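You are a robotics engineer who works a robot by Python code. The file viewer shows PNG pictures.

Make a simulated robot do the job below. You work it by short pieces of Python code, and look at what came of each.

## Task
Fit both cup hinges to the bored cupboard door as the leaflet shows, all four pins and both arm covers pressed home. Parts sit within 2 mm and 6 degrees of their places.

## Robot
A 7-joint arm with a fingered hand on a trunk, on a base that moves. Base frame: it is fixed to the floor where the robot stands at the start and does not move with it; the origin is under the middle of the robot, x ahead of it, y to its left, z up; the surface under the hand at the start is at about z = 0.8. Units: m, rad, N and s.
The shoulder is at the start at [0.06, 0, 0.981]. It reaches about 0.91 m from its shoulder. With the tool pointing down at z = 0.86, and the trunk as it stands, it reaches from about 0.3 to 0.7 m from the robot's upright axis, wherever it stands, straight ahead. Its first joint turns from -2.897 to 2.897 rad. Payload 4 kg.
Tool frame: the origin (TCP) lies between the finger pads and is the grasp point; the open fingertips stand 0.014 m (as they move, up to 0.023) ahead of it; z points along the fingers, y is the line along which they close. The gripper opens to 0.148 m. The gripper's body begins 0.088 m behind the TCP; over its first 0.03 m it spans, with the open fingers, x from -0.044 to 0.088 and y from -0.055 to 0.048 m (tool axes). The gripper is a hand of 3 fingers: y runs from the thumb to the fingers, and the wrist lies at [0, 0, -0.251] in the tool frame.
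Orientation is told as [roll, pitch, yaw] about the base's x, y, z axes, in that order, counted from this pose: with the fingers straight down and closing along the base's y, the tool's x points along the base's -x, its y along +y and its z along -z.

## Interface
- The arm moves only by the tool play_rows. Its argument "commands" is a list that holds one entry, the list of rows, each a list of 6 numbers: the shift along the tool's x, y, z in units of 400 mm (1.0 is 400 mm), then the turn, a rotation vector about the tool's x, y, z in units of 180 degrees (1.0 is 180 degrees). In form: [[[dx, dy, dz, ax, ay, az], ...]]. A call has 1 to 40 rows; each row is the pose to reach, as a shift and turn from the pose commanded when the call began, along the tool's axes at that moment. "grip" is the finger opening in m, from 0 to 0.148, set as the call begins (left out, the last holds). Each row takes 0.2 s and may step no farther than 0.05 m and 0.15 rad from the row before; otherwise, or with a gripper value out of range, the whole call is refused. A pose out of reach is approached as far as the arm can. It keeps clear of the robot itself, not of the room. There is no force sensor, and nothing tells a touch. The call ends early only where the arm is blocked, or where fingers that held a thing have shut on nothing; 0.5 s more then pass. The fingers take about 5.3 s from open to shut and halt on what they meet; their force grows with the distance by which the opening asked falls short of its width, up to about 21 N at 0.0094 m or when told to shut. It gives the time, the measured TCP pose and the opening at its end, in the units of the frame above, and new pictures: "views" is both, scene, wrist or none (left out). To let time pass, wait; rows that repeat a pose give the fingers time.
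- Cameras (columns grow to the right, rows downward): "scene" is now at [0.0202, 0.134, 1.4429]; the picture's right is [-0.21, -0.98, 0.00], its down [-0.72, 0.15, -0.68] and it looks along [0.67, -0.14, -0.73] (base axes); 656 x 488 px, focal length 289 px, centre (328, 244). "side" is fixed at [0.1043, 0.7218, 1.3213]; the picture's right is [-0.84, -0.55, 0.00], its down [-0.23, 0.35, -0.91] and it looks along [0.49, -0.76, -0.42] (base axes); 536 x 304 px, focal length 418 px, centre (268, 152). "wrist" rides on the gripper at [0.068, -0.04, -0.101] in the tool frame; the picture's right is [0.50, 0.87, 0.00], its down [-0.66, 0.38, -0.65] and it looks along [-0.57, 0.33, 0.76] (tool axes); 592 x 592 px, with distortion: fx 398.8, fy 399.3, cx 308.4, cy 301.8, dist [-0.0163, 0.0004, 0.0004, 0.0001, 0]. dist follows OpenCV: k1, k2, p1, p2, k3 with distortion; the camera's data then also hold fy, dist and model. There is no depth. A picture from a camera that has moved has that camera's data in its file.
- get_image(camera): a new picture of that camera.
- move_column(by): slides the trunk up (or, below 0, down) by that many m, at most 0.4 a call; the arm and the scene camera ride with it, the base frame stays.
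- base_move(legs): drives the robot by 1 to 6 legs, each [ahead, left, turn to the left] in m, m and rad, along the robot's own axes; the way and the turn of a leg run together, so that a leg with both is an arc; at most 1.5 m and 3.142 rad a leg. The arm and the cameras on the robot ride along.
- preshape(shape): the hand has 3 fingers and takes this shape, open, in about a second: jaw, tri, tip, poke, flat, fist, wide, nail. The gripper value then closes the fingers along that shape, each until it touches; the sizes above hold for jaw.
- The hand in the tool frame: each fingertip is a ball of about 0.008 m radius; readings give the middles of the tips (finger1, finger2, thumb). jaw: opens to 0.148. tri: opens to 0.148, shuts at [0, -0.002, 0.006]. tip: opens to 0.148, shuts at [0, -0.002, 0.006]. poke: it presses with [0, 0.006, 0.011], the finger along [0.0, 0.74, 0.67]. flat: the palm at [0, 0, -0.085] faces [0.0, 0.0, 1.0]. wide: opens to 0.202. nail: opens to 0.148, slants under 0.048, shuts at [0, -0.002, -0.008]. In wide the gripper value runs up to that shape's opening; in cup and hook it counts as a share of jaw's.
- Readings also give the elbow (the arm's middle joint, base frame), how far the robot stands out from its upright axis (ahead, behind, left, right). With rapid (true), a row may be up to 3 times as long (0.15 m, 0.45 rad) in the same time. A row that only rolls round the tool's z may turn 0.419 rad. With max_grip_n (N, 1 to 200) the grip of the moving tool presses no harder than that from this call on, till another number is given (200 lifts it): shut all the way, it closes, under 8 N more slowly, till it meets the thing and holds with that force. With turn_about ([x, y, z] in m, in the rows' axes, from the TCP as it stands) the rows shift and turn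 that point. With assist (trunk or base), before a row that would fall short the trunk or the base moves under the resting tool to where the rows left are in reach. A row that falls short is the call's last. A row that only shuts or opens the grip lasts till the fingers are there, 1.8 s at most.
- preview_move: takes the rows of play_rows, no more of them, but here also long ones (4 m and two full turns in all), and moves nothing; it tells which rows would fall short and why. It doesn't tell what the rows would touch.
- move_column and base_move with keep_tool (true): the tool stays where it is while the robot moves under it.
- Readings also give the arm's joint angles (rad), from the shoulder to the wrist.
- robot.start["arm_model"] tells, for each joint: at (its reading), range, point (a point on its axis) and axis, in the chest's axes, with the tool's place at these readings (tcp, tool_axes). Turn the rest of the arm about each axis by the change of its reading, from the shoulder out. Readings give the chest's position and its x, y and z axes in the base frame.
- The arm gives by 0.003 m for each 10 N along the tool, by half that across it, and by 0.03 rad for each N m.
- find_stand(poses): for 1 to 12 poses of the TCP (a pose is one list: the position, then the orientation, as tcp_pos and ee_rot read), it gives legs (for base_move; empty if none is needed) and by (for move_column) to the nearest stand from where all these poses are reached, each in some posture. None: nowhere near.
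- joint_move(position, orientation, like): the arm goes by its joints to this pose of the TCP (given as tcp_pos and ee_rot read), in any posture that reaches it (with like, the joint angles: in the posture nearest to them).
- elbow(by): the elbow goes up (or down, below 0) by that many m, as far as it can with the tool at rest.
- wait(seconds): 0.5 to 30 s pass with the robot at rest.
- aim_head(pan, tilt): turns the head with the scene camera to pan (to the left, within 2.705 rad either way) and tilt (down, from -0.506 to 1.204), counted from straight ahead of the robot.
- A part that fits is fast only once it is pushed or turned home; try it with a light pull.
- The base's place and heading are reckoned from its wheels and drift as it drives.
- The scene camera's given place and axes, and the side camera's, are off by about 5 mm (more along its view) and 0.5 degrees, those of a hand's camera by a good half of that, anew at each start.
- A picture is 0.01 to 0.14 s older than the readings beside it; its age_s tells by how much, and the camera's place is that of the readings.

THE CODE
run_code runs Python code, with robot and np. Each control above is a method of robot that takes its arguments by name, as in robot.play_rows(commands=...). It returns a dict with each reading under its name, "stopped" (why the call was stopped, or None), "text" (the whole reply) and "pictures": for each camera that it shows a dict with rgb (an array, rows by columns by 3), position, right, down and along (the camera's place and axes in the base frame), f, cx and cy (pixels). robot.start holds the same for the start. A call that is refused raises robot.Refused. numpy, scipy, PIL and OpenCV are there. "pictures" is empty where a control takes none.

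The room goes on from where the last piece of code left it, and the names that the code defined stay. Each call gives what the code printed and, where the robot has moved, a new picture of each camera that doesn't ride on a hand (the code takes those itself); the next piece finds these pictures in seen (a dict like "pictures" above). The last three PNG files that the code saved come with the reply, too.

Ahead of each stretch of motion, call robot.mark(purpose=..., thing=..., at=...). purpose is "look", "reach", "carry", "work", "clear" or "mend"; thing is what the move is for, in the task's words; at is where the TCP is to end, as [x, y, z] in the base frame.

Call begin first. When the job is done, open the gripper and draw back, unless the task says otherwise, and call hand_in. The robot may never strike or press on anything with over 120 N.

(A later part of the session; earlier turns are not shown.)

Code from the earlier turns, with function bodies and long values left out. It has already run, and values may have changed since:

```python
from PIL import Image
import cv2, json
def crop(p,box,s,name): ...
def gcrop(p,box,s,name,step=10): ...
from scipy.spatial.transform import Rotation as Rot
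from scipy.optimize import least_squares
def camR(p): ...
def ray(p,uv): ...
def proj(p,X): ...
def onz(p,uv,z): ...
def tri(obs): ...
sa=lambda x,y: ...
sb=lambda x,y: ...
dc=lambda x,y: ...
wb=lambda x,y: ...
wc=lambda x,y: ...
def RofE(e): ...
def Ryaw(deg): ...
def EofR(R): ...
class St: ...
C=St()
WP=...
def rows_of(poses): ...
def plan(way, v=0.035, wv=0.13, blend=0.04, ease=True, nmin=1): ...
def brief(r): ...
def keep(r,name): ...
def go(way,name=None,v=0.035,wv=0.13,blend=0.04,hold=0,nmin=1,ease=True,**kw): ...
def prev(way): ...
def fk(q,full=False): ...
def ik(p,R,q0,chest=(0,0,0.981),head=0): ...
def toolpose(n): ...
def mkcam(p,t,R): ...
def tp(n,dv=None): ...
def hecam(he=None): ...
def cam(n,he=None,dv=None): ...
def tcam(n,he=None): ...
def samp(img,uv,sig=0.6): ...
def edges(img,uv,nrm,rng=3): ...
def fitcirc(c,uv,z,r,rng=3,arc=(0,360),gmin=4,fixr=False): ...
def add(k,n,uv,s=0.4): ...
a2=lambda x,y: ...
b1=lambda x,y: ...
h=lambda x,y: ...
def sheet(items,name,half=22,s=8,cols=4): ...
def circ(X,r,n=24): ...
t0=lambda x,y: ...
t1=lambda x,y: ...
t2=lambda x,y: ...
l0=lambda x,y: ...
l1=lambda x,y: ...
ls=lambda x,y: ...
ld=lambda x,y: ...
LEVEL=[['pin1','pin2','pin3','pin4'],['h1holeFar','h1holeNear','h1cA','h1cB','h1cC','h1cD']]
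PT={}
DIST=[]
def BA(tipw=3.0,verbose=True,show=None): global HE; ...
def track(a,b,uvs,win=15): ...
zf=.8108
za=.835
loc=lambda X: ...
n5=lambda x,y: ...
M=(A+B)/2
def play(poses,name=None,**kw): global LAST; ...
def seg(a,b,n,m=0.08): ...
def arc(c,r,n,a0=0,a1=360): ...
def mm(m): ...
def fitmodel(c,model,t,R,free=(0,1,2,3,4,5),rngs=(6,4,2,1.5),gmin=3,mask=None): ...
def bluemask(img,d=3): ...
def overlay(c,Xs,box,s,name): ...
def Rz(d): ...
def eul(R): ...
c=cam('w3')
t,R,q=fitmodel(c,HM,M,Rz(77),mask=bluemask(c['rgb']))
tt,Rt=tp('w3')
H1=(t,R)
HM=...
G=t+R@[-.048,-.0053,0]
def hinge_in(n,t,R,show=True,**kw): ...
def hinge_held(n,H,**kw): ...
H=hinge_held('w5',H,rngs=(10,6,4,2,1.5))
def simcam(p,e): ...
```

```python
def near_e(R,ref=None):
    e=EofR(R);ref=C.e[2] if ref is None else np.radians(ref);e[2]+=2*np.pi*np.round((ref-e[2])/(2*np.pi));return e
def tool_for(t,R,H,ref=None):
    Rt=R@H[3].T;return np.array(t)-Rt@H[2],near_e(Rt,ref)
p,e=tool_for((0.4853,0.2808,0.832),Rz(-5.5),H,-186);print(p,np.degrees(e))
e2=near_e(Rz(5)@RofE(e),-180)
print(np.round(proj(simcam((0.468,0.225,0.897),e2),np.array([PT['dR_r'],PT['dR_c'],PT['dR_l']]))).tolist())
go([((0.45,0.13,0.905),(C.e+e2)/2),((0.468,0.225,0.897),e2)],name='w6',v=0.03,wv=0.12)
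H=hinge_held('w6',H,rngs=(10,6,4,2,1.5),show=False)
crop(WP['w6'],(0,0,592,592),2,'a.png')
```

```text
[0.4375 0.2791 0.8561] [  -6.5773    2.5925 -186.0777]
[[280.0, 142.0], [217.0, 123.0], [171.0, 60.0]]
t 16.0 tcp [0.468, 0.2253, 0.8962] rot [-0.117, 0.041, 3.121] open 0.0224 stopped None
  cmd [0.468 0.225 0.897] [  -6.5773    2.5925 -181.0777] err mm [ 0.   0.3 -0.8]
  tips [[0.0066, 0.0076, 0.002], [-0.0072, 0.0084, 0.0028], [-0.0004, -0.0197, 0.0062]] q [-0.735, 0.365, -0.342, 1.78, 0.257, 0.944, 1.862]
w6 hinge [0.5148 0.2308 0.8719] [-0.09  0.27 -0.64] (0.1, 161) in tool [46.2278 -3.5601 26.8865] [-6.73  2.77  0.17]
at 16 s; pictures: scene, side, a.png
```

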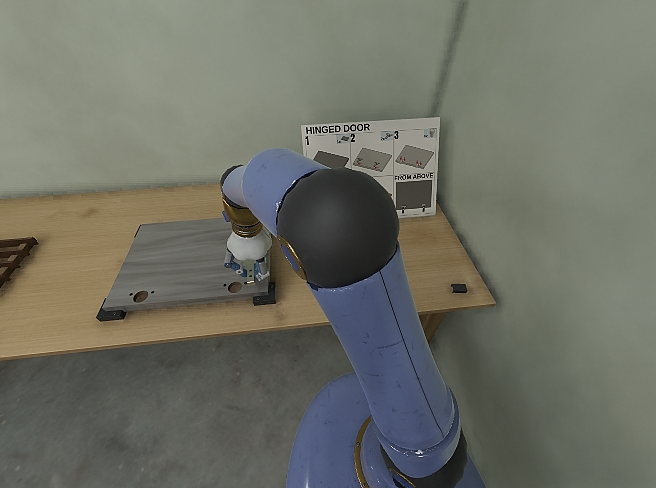

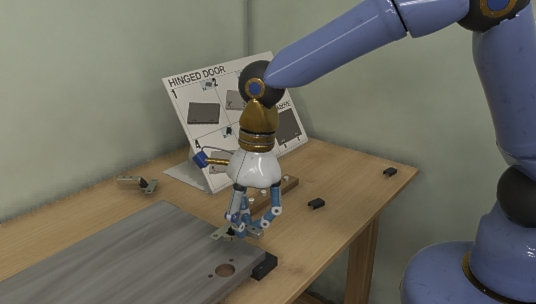

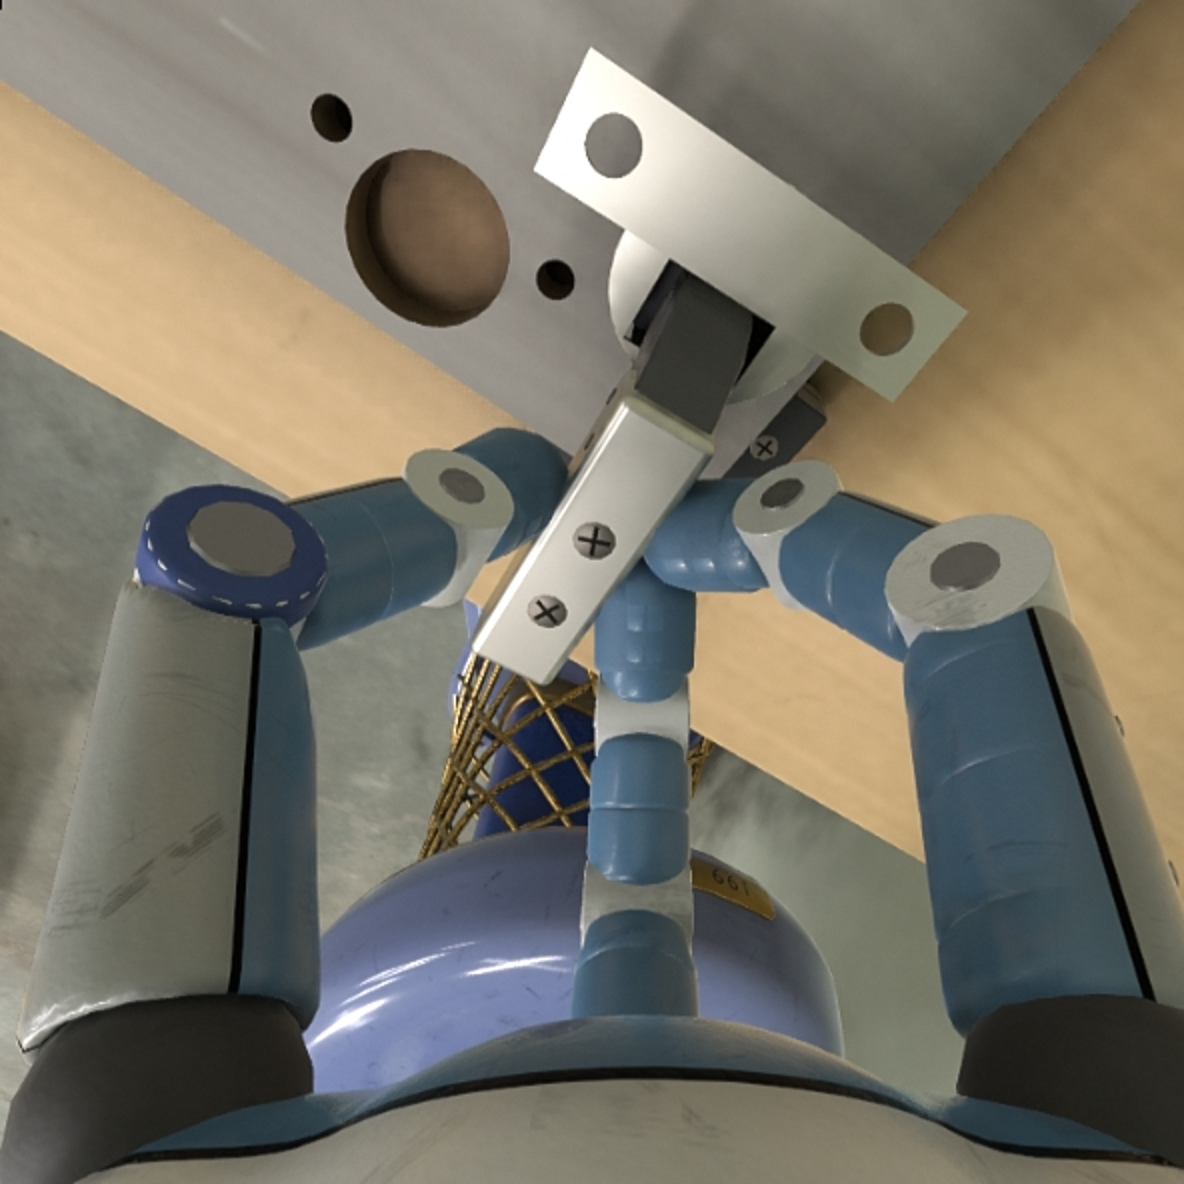

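```python
c=cam('w6');zd=.831
oc=fitcirc(c,h(427,240),zd,.0177,rng=5);ol=fitcirc(c,h(332,118),zd,.004);orr=fitcirc(c,h(555,279),zd,.004)
for o in (oc,ol,orr):print(o)
d=np.linalg.norm(ol[1]-orr[1]);print(d,np.linalg.norm((ol[1]+orr[1])/2-oc[1]),'z for 52mm',c['position'][2]-(c['position'][2]-zd)*.052/d)
add('dR_c','w6',oc[0],.3);add('dR_l','w6',ol[0],.3);add('dR_r','w6',orr[0],.3)
# hinge at its second place, seen in w2b and w3
for k,y in (('g1N',.026),('g1F',-.026)):
    X=H1[0]+H1[1]@[0,y,0]
    for n in ('w2b','w3'): add(k,n,fitcirc(cam(n),proj(cam(n),X),zf,.00425,rng=4)[0],.3)
add('c1FR','w3',h(730,694),.7);add('c1NLb','w3',h(758,558),.7);add('c1NR','w3',h(673,662),.7);add('c1FL','w3',h(820,621),.7)
LEVEL[1]+=['g1N','g1F'];LEVEL.append(['dR_c','dR_l','dR_r','door_nr','door_fr'])
BA(3,show=('dR','g1','pin1','pin4','h1h'))
for a,b in (('dR_l','dR_r'),('g1N','g1F'),('h1holeFar','h1holeNear'),('pin1','pin4')):print(np.linalg.norm(PT[a]-PT[b]))
```

```text
(array([213.8147, 121.6401]), array([0.4747, 0.2832, 0.831 ]), np.float64(0.01745483595352092), np.float64(0.04144355452718497))
(array([165.8688,  59.2428]), array([0.4866, 0.3084, 0.831 ]), np.float64(0.004100271544972205), np.float64(0.0041150266128892575))
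(array([277.7328, 140.1316]), array([0.4818, 0.2564, 0.831 ]), np.float64(0.004096144095266558), np.float64(0.0202345206796223))
0.05225159681171137 0.009517689090464349 z for 52mm 0.8318491023677954
cost 19.236930199108755 327 165 HE [ 1.4231 -1.9469 -3.5727 -3.0107 -1.5924 -2.839 ] sd [0.6559 0.582  1.1517 1.8094 1.7229 2.0483]
D0 [ 1.3  0.1 -0.1 -2.5  6.1  0. ]
S0 [-1.7  0.4  2.9  4.4  2.9  1.8]
w0 [-0.  -0.  -0.   0.1  0.2  0.1]
w1 [-0.1 -0.1 -0.  -0.6 -0.1 -0. ]
w2 [-0.1  0.   0.  -0.   0.1 -0.2]
w2b [-0.1  0.1  0.   0.2  0.1  0.1]
w3 [ 0.3  0.1  0.  -0.  -0.1  0.1]
w6 [ 0.1 -0.1 -0.  -0.1 -0.  -0. ]
pin1 [0.5805 0.0545 0.8239] [0.5 0.5 1.2] {'S0': 0.2, 'D0': 0.2, 'w0': 0.3, 'w2': 0.0, 'w1': 0.2, 'w2b': 0.1}
pin4 [ 0.5683 -0.0796  0.8239] [0.6 0.6 1.2] {'S0': 0.1, 'D0': 0.0, 'w0': 0.1, 'w1': 0.1}
h1holeFar [0.5056 0.1349 0.81  ] [0.5 0.6 1.3] {'S0': 0.2, 'D0': 0.2, 'w0': 0.1, 'w1': 0.0}
h1holeNear [0.4538 0.1408 0.81  ] [0.5 0.6 1.3] {'S0': 0.1, 'D0': 0.4, 'w0': 0.1, 'w1': 0.1}
dR_r [0.4825 0.2563 0.8317] [0.6 0.5 1.3] {'S0': 0.1, 'D0': 0.3, 'w6': 0.0}
dR_l [0.4873 0.3083 0.8317] [0.6 0.7 1.3] {'S0': 0.1, 'D0': 0.0, 'w6': 0.0}
dR_c [0.4754 0.2831 0.8317] [0.6 0.6 1.3] {'S0': 0.1, 'D0': 0.1, 'w6': 0.0}
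g1N [0.391  0.0698 0.81  ] [0.5 0.6 1.3] {'w2b': 0.2, 'w3': 0.1}
g1F [0.4419 0.0578 0.81  ] [0.4 0.6 1.3] {'w2b': 0.3, 'w3': 0.2}
tips [array([0.6, 4. ]), array([-3.2, -0. ]), array([-1.1,  0.4])]
0.052272575806244566
0.05232846410225559
0.052129445125060694
0.13459872223353367
at 16 s; pictures: none, as the robot has not moved
```

```python
DIST[:]=[('dR_l','dR_r',.052),('g1N','g1F',.052),('h1holeFar','h1holeNear',.052)]
BA(3,verbose=False)
HM=mm([seg((9,-35,0),(9,35,0),30),seg((9,35,0),(-9,35,0),10),seg((9,-35,0),(-9,-35,0),10),seg((-9,35,0),(-9,19,0),8),seg((-9,-35,0),(-9,-19,0),8),arc((0,26,0),4.25,30),arc((0,-26,0),4.25,30),arc((-47.4,0,24.2),3.45,16),arc((-64.4,0,24.2),3.45,16)])
hinge_in('w3',*H1,show=False)
H=hinge_held('w6',H,show=False)
BM=mm([arc((0,26,0),4.08,30),arc((0,-26,0),4.08,30),arc((-9.5,0,0),17.38,40)])
c=cam('w6')
tb,Rb,q=fitmodel(c,BM,(PT['dR_l']+PT['dR_r'])/2,Rz(-5.3),free=(0,1,2,5));print(tb,eul(Rb),q)
def edgepts(c,a,b,z,n=12,rng=3):
    a=np.array(a,float);b=np.array(b,float);u=a+(b-a)*np.linspace(0,1,n)[:,None];nn=np.array([(b-a)[1],-(b-a)[0]]);nn/=np.linalg.norm(nn)
    e,g=edges(c['rgb'],u,np.tile(nn,(n,1)),rng);return np.array([onz(c,x,z) for x in e])
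print(np.round((edgepts(c,h(10,86),h(500,410),tb[2])-tb)@Rb*1e3,2)[:,:2].T)
print(np.round((edgepts(c,h(1135,8),h(915,255),tb[2])-tb)@Rb*1e3,2)[:,:2].T)
BR=(tb,Rb)
p,e=tool_for(tb+[0,0,.0165],Rb,H);print(p,np.degrees(e))
go([(p+[0.003,-0.005,0.012],e),(p,e)],name='w7',v=0.018,hold=1)
H=hinge_held('w7',H,show=False)
c=cam('w7');overlay(c,[tb+BM[:,:3]@Rb.T],(0,0,592,400),2.2,'a.png')
```

```text
cost 20.054008550908186 330 165 HE [ 1.2765 -1.8518 -3.3362 -3.4007 -1.3626 -2.2976] sd [0.6105 0.5591 1.1083 1.7762 1.7083 1.9802]
tips [array([0.1, 3.8]), array([-3.1, -0.4]), array([-1.2,  0.4])]
w3 hinge [0.4165 0.0639 0.8112] [ 0.27 -0.07 76.61] (0.1, 155) in tool [48.1901 -5.4548 48.3733] [ 0.31 -0.21 -0.5 ]
w6 hinge [0.5153 0.2305 0.8723] [-0.08  0.36 -0.68] (0.1, 157) in tool [46.759  -3.434  26.4663] [-6.71  2.85  0.11]
[0.485  0.282  0.8322] [ 0.    0.   -5.29] (0.09, 100)
[[-32.05 -32.01 -32.01 -32.05 -31.99 -32.03 -32.15 -32.03 -32.11 -31.93 -31.99 -32.05]
 [ 82.61  73.66  64.5   55.1   45.43  35.5   25.3   14.75   3.9   -7.31 -18.87 -30.82]]
[[ 96.89  92.96  88.94  84.8   80.54  76.17  71.68  67.04  62.28  57.35  52.28  47.05]
 [-83.1  -82.98 -83.01 -83.01 -82.92 -82.95 -83.06 -83.02 -83.7  -82.92 -82.95 -82.98]]
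[0.4366 0.2803 0.8723] [  -6.7207    2.8158 -185.7347]
t 17.5 tcp [0.4369, 0.2808, 0.8726] rot [-0.12, 0.049, 3.043] open 0.0229 stopped None
  cmd [0.4366 0.2803 0.8723] [  -6.7207    2.8158 -185.7347] err mm [0.3 0.5 0.3]
  tips [[0.0066, 0.0076, 0.002], [-0.0072, 0.0084, 0.0028], [-0.0004, -0.0197, 0.0062]] q [-0.869, 0.389, -0.323, 1.824, 0.248, 0.848, 2.086]
w7 hinge [0.4844 0.2824 0.8493] [ 0.11 -0.62 -5.19] (0.1, 158) in tool [46.9703 -3.5132 25.973 ] [-6.7   2.22  0.21]
at 17 s; pictures: scene, side, a.png
```

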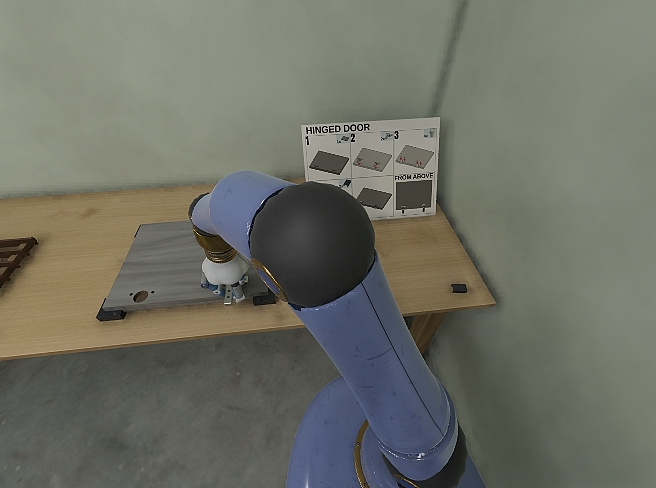

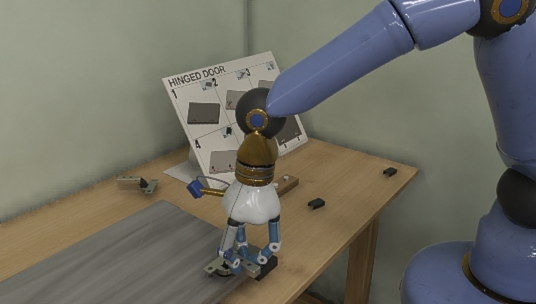

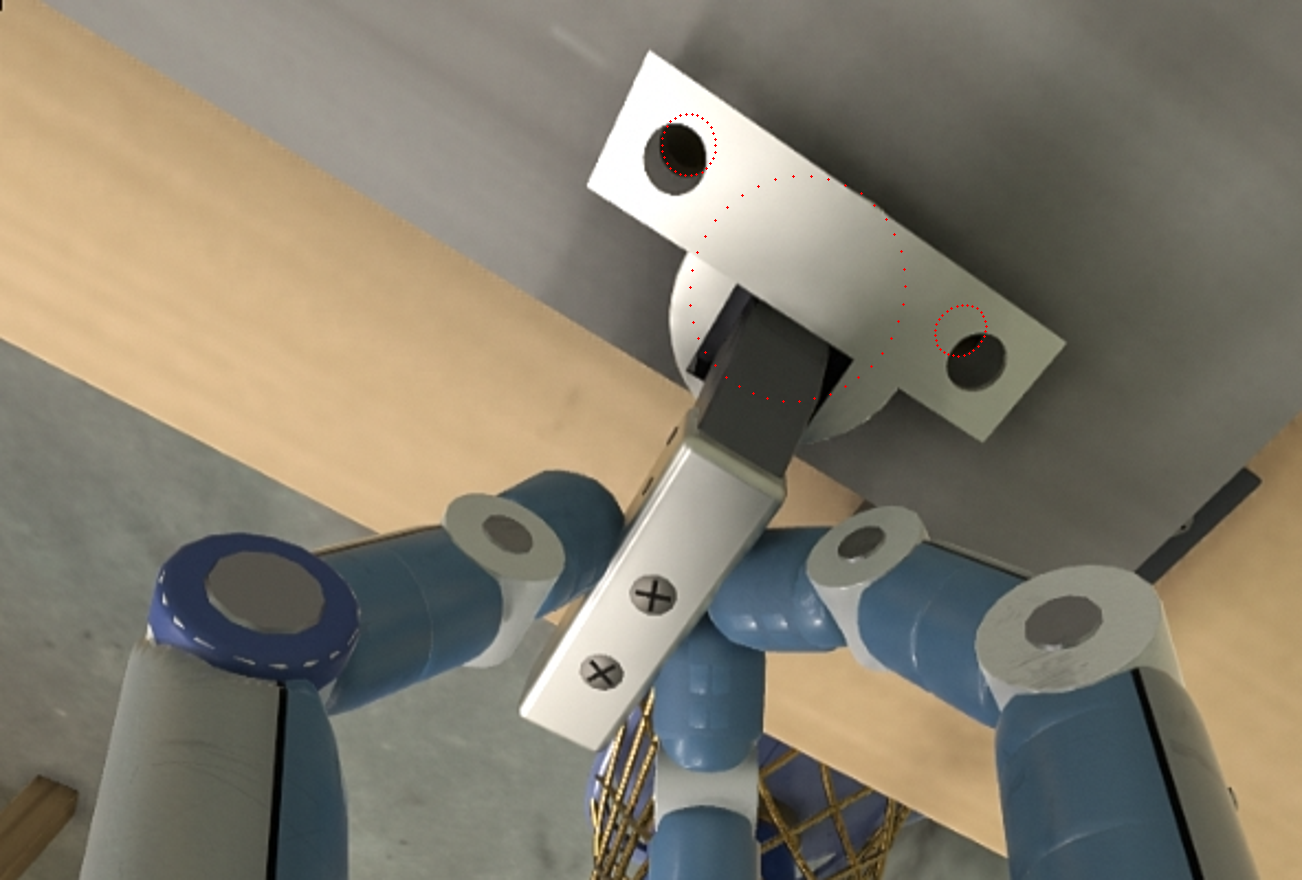

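```python
DM=mm([seg((-32,20,0),(-32,90,0),24),seg((-32,-14,0),(-32,-25,0),5),seg((-5,-83,0),(40,-83,0),16),arc((0,26,0),4.08,14,110,235),arc((0,-26,0),4.08,10,190,250)])
td,Rd,q=fitmodel(c,DM,tb,Rb,free=(0,1,5),rngs=(3,2,1.5),gmin=2);print(td,eul(Rd),q,'hinge-door mm',Rd.T@(H[0]-td)*1e3,eul(Rd.T@H[1]))
td2,Rd2,q=fitmodel(c,DM,tb,Rb,free=(0,1,2,5),rngs=(3,2,1.5),gmin=2);print(td2,eul(Rd2),q,'hinge-door mm',Rd2.T@(H[0]-td2)*1e3)
overlay(c,[td+DM[:,:3]@Rd.T],(230,10,592,270),3.5,'a.png')
crop(seen['side'],(190,235,285,295),12,'b.png')
```

```text
[0.4847 0.2823 0.8322] [ 0.    0.   -5.31] (0.1, 60) hinge-door mm [-0.3193  0.0507 17.1015] [ 0.11 -0.62  0.13]
[0.4847 0.2822 0.8319] [ 0.   0.  -5.3] (0.1, 60) hinge-door mm [-0.2515  0.1473 17.3934]
at 17 s; pictures: a.png, b.png
```

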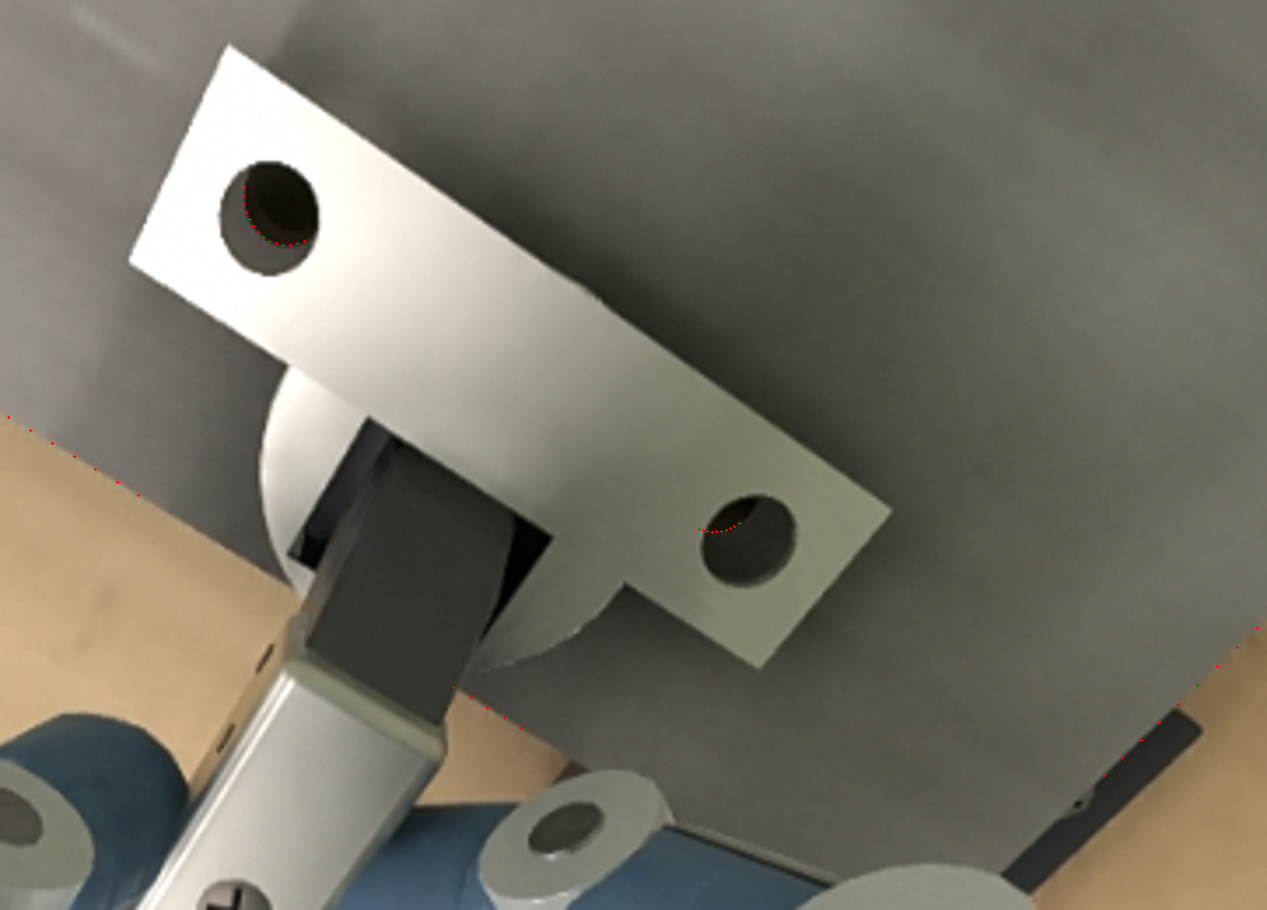

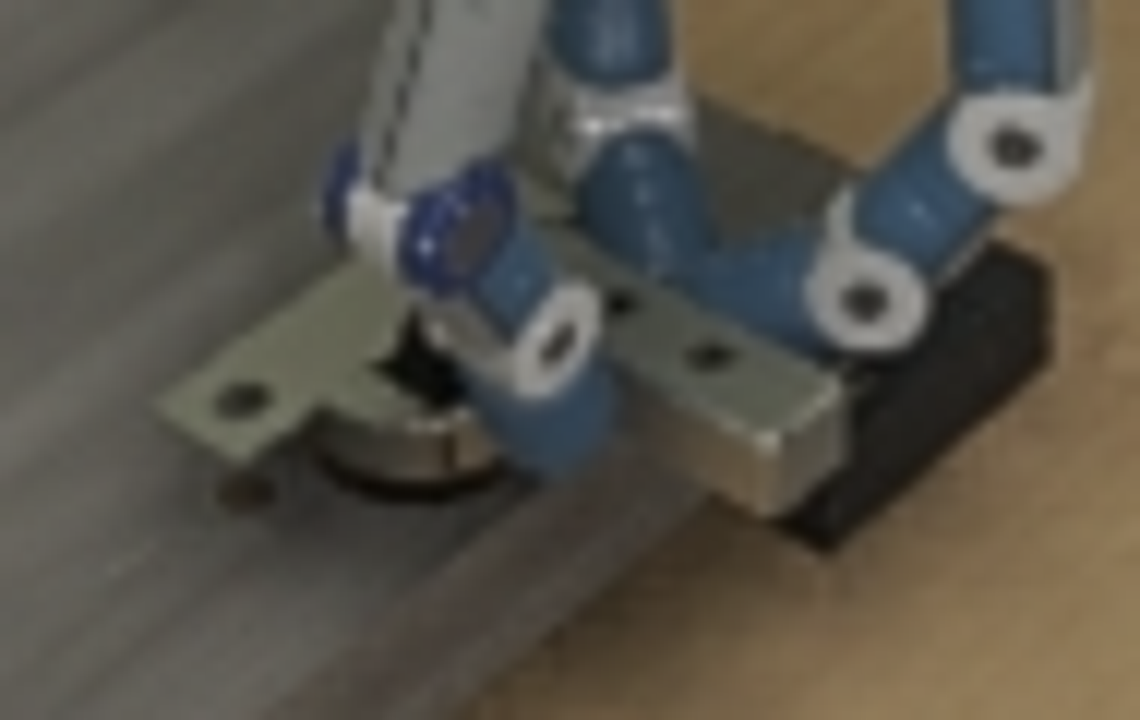

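```python
def corr(tobj,Robj,tgt,Rt):
    # commanded pose that moves the held thing from (tobj,Robj) to (tgt,Rt)
    dR=Rt@Robj.T;return np.array(tgt)+dR@(C.p-tobj),near_e(dR@RofE(C.e))
def door_rel(n,H,B,DM):
    c=cam(n);td,Rd,q=fitmodel(c,DM,*B,free=(0,1,5),rngs=(4,2,1.5),gmin=2);print(' door',td,eul(Rd),q,'hinge-door mm',Rd.T@(H[0]-td)*1e3,eul(Rd.T@H[1]));return td,Rd
DMR=mm([seg((-32,20,0),(-32,80,0),24),seg((-32,-16,0),(-32,-25,0),5),seg((0,-83,0),(25,-83,0),16)])
p,e=corr(H[0],H[1],td+[0,0,.0145],Rd)
go([(p,e),(p-[0,0,.008],e)],name='w8',v=0.002,ease=False,blend=0.001)
H=hinge_held('w8',H,rngs=(10,6,4,2,1.5));td,Rd=door_rel('w8',H,BR,DMR)
crop(robot.get_image(camera='side')['pictures']['side'],(190,235,285,295),10,'b.png')
```

```text
t 18.9 tcp [0.4374, 0.2815, 0.8623] rot [-0.114, 0.037, 3.044] open 0.0228 stopped None
  cmd [0.4371 0.2803 0.8622] [  -6.6066    2.2015 -185.8568] err mm [0.3 1.2 0.1]
  tips [[0.0066, 0.0076, 0.002], [-0.0072, 0.0084, 0.0028], [-0.0004, -0.0197, 0.0062]] q [-0.86, 0.415, -0.318, 1.819, 0.257, 0.841, 2.079]
w8 hinge [0.4854 0.282  0.8386] [-0.15 -0.43 -5.68] (0.1, 157) in tool [47.0541 -3.1431 25.6449] [-6.65  1.74 -0.14]
 door [0.485  0.2819 0.8322] [ 0.    0.   -5.36] (0.1, 37) hinge-door mm [0.3261 0.0825 6.374 ] [-0.15 -0.43 -0.32]
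at 19 s; pictures: scene, side, a.png, b.png
```

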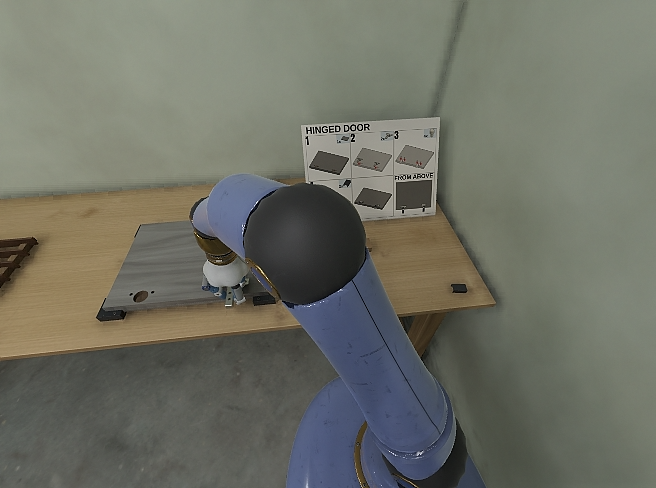

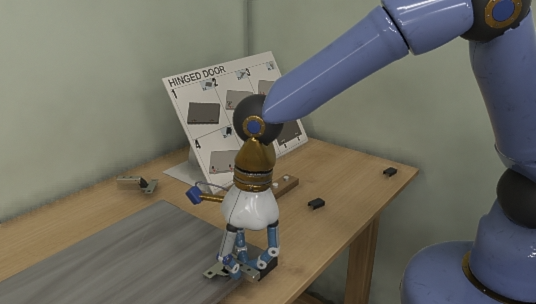

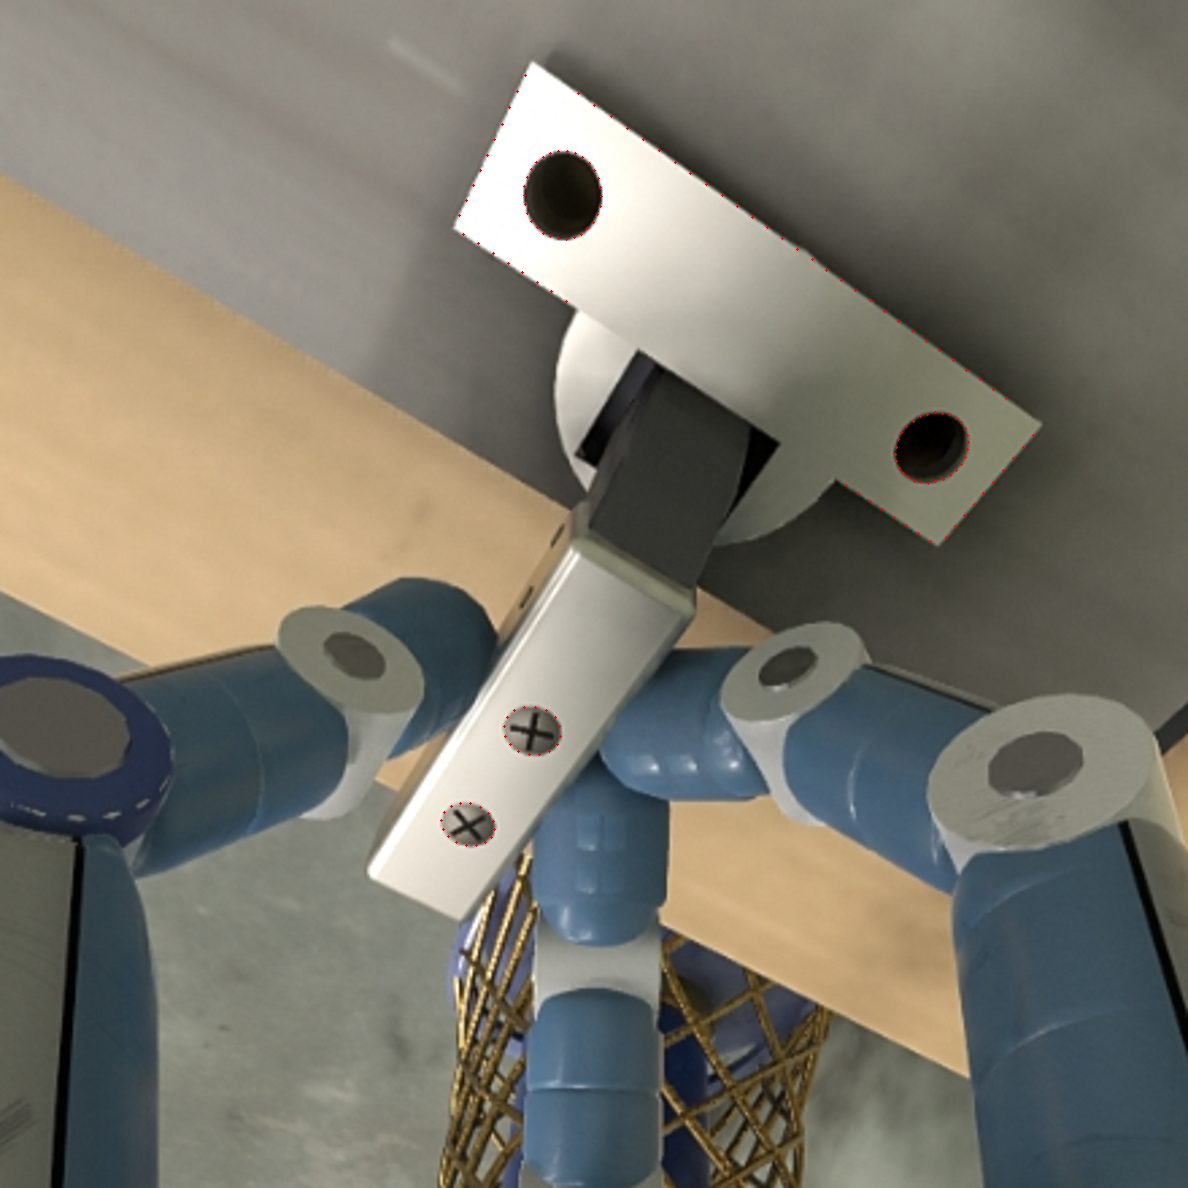

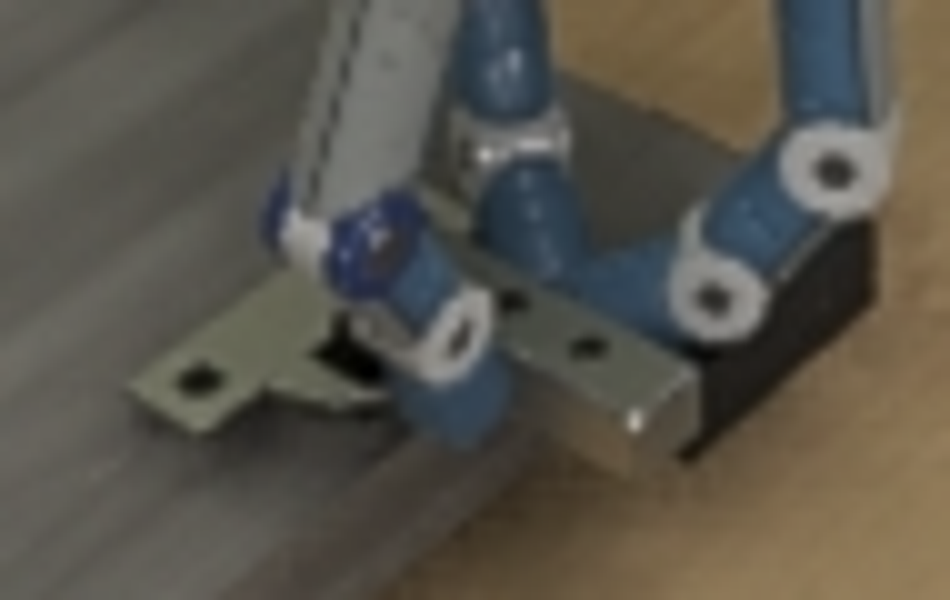

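```python
p,e=corr(H[0],H[1],H[0]-[0,0,.0058],Rz(0.3)@H[1]);p[1]-=.0003
robot.mark(purpose='work',thing='cup hinge into the right bore',at=p.tolist())
go([(p,e)],name='w9',v=0.0015,ease=False,hold=1)
H=hinge_held('w9',H,rngs=(10,6,4,2,1.5));td,Rd=door_rel('w9',H,BR,DMR)
crop(robot.get_image(camera='side')['pictures']['side'],(190,235,285,295),10,'b.png')
```

```text
t 20.1 tcp [0.4368, 0.2799, 0.857] rot [-0.115, 0.037, 3.043] open 0.0223 stopped None
  cmd [0.4371 0.2798 0.8564] [  -6.6066    2.2015 -185.5568] err mm [-0.3  0.1  0.6]
  tips [[0.0066, 0.0076, 0.002], [-0.0072, 0.0084, 0.0028], [-0.0004, -0.0197, 0.0062]] q [-0.859, 0.421, -0.314, 1.829, 0.262, 0.827, 2.072]
w9 hinge [0.4849 0.2821 0.8348] [ 0.63 -1.76 -5.12] (0.1, 157) in tool [47.3797 -3.9665 24.539 ] [-5.91  0.48  0.39]
 door [0.4849 0.2823 0.8322] [ 0.   0.  -5.2] (0.1, 36) hinge-door mm [ 0.0366 -0.2006  2.5736] [ 0.63 -1.76  0.08]
at 20 s; pictures: scene, side, a.png, b.png
```

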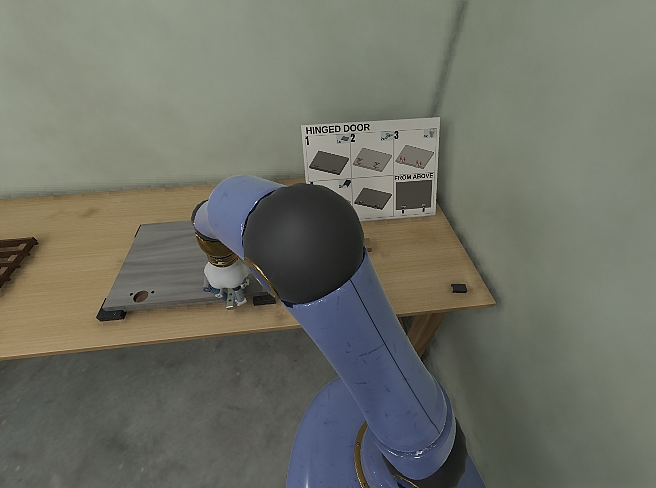

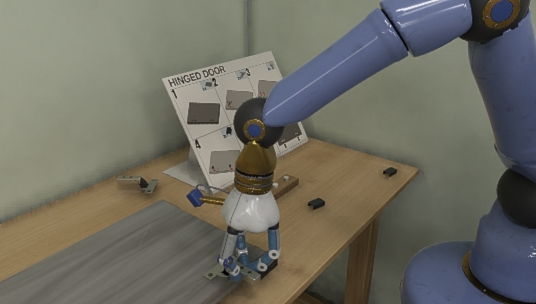

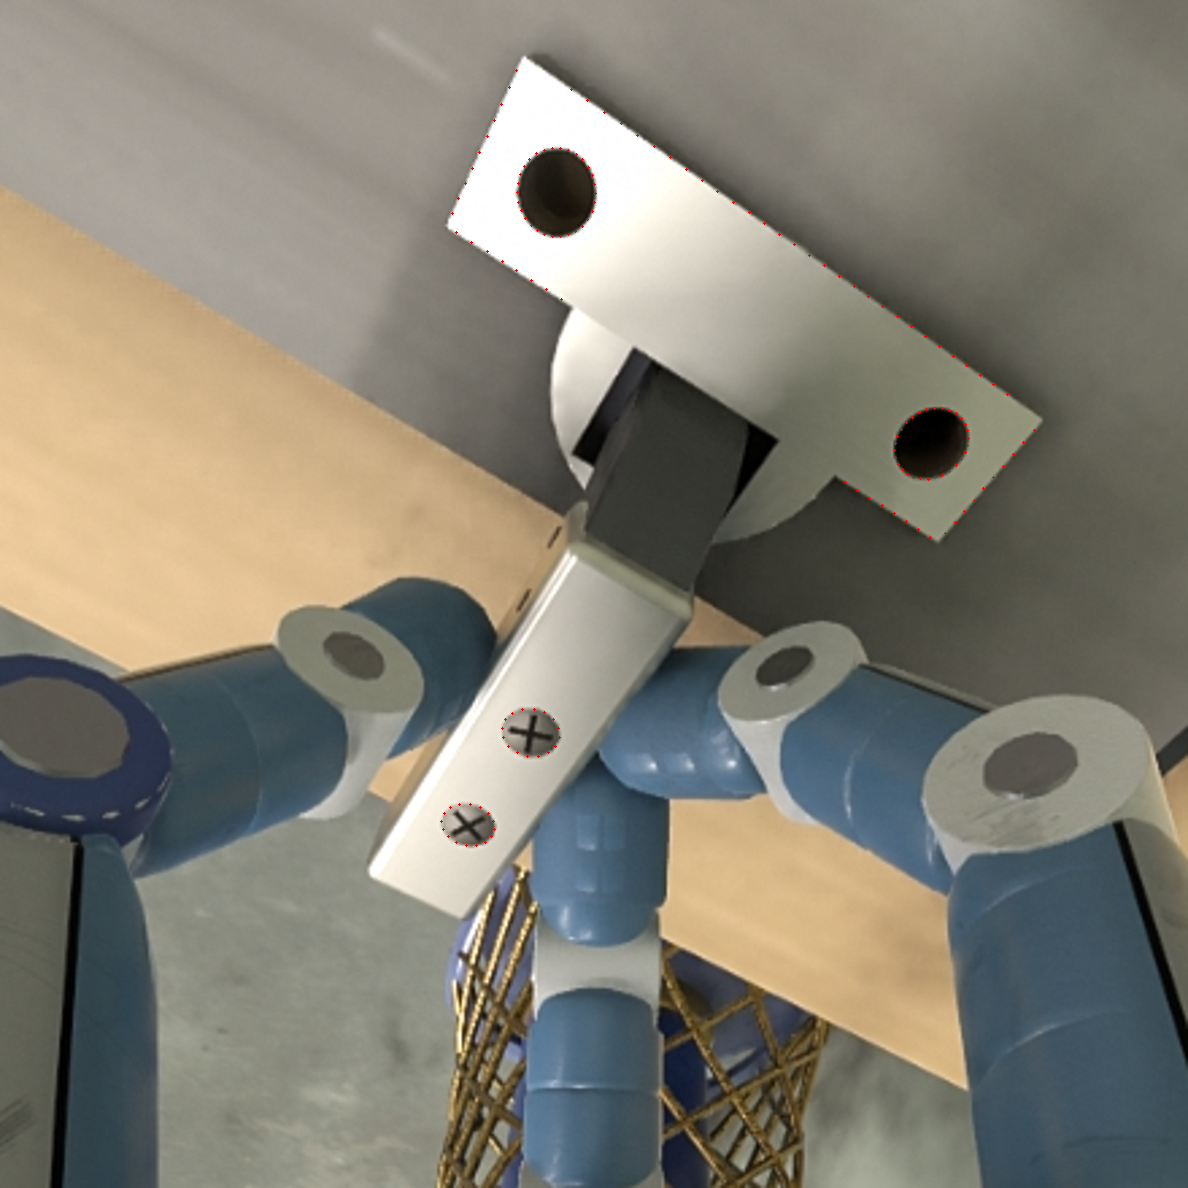

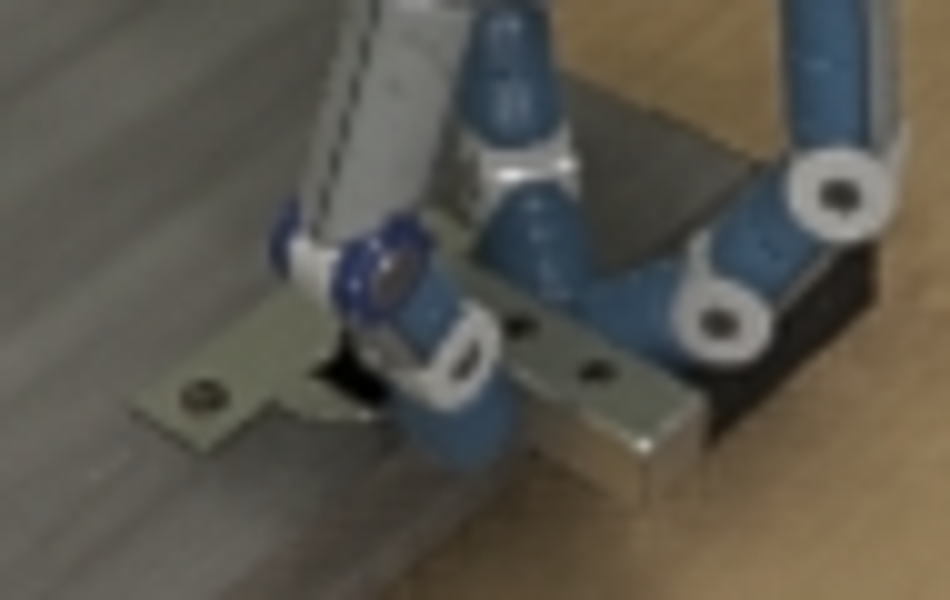

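```python
dR=Rot.from_rotvec(Rd@np.radians([-0.5,4.5,0])).as_matrix();piv=C.p-[0,0,.004]
p=piv+dR@(C.p-piv);e=near_e(dR@RofE(C.e))
go([(p,e)],name='w10',wv=0.02,ease=False,hold=1)
H=hinge_in('w10',H[0],Rd,rngs=(10,6,4,2,1.5));td,Rd=door_rel('w10',H,BR,DMR)
crop(robot.get_image(camera='side')['pictures']['side'],(190,235,285,295),10,'b.png')
```

```text
t 21.4 tcp [0.4365, 0.2807, 0.857] rot [-0.105, -0.037, 3.045] open 0.0229 stopped None
  cmd [0.4375 0.2798 0.8564] [  -6.0785   -2.2953 -185.5573] err mm [-1.   0.9  0.6]
  tips [[0.0066, 0.0076, 0.002], [-0.0072, 0.0084, 0.0028], [-0.0004, -0.0197, 0.0062]] q [-0.813, 0.459, -0.297, 1.763, 0.298, 0.925, 2.037]
w10 hinge [0.4844 0.282  0.8342] [ 0.04 -0.74 -4.79] (0.1, 157) in tool [48.2767 -4.4243 21.4617] [-6.02 -2.8   1.04]
 door [0.4844 0.2825 0.8322] [ 0.    0.   -5.31] (0.08, 34) hinge-door mm [ 0.0665 -0.4291  1.9407] [ 0.04 -0.74  0.52]
at 21 s; pictures: scene, side, a.png, b.png
```

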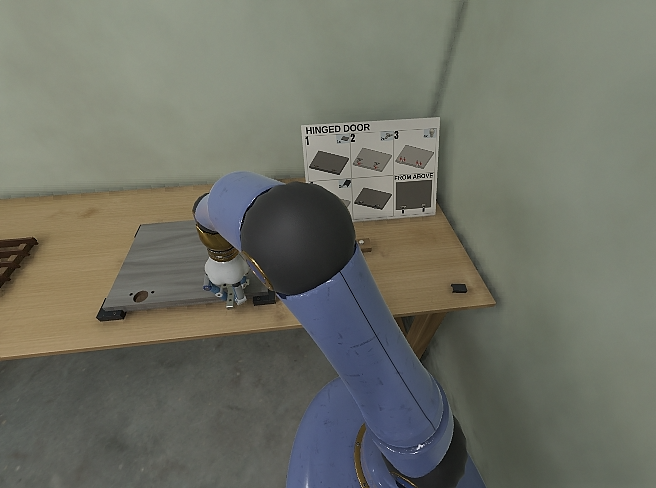

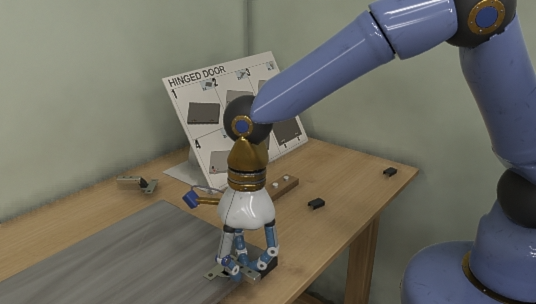

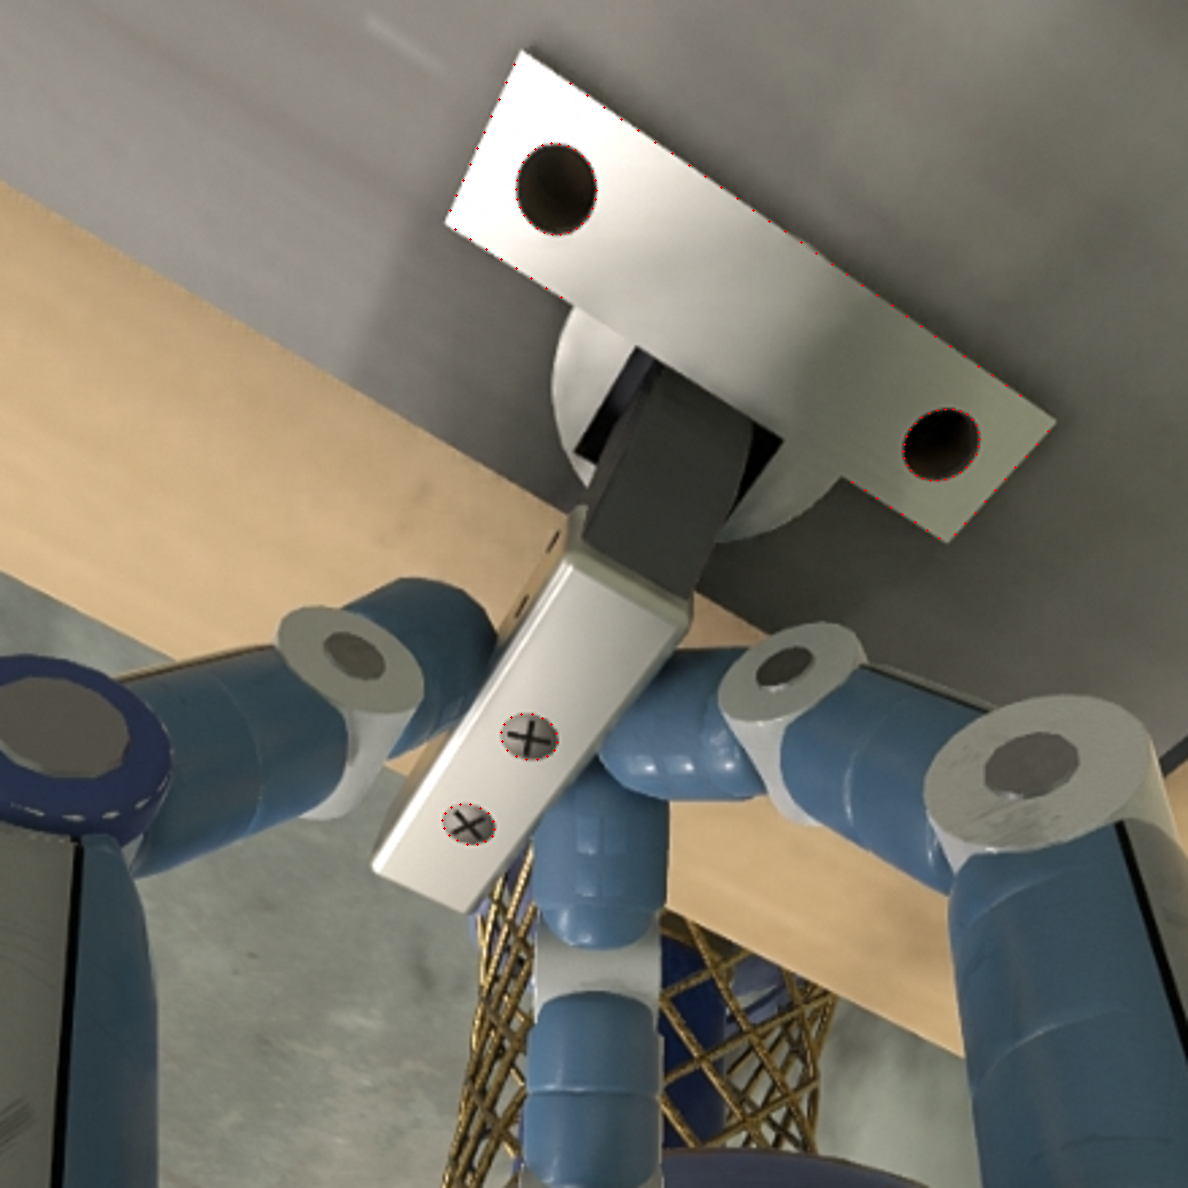

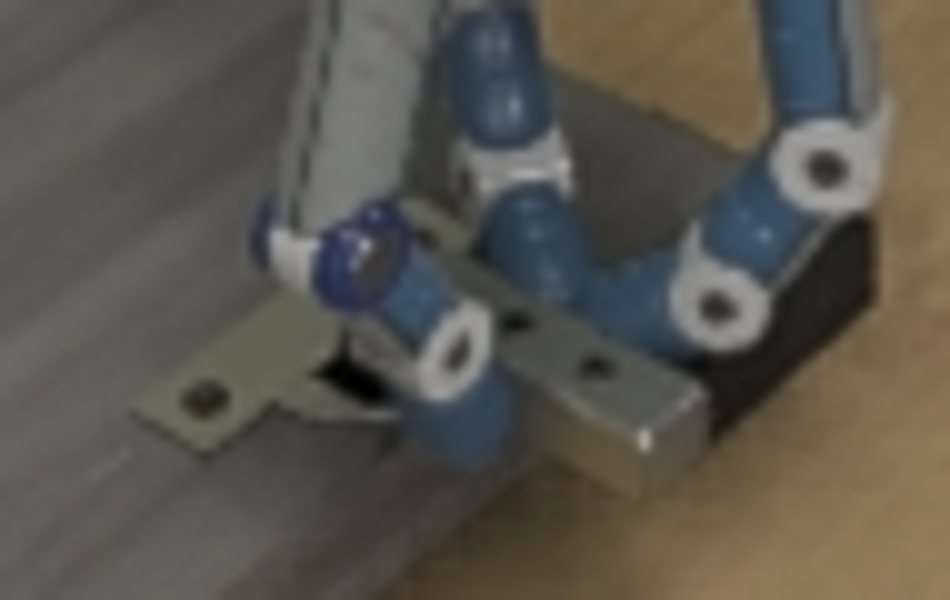

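```python
P_seat=C.p.copy()
go([(C.p+[0,0.0002,.0025],C.e)],name='w11',v=0.0013,ease=False,hold=1)
H=hinge_in('w11',H[0],Rd,rngs=(10,6,4,2,1.5));td,Rd=door_rel('w11',H,BR,DMR)
```

```text
t 22.2 tcp [0.4365, 0.2804, 0.859] rot [-0.103, -0.037, 3.045] open 0.0227 stopped None
  cmd [0.4375 0.28   0.8589] [  -6.0785   -2.2953 -185.5573] err mm [-1.   0.4  0.1]
  tips [[0.0066, 0.0076, 0.002], [-0.0072, 0.0084, 0.0028], [-0.0004, -0.0197, 0.0062]] q [-0.815, 0.457, -0.298, 1.759, 0.297, 0.929, 2.039]
w11 hinge [0.4845 0.2817 0.8351] [ 0.18  0.3  -5.18] (0.1, 157) in tool [48.059  -3.9937 22.6082] [-5.82 -1.8   0.56]
 door [0.484  0.2814 0.8322] [ 0.   0.  -5.3] (0.07, 34) hinge-door mm [0.4323 0.2917 2.8699] [0.18 0.3  0.12]
at 22 s; pictures: scene, side, a.png
```

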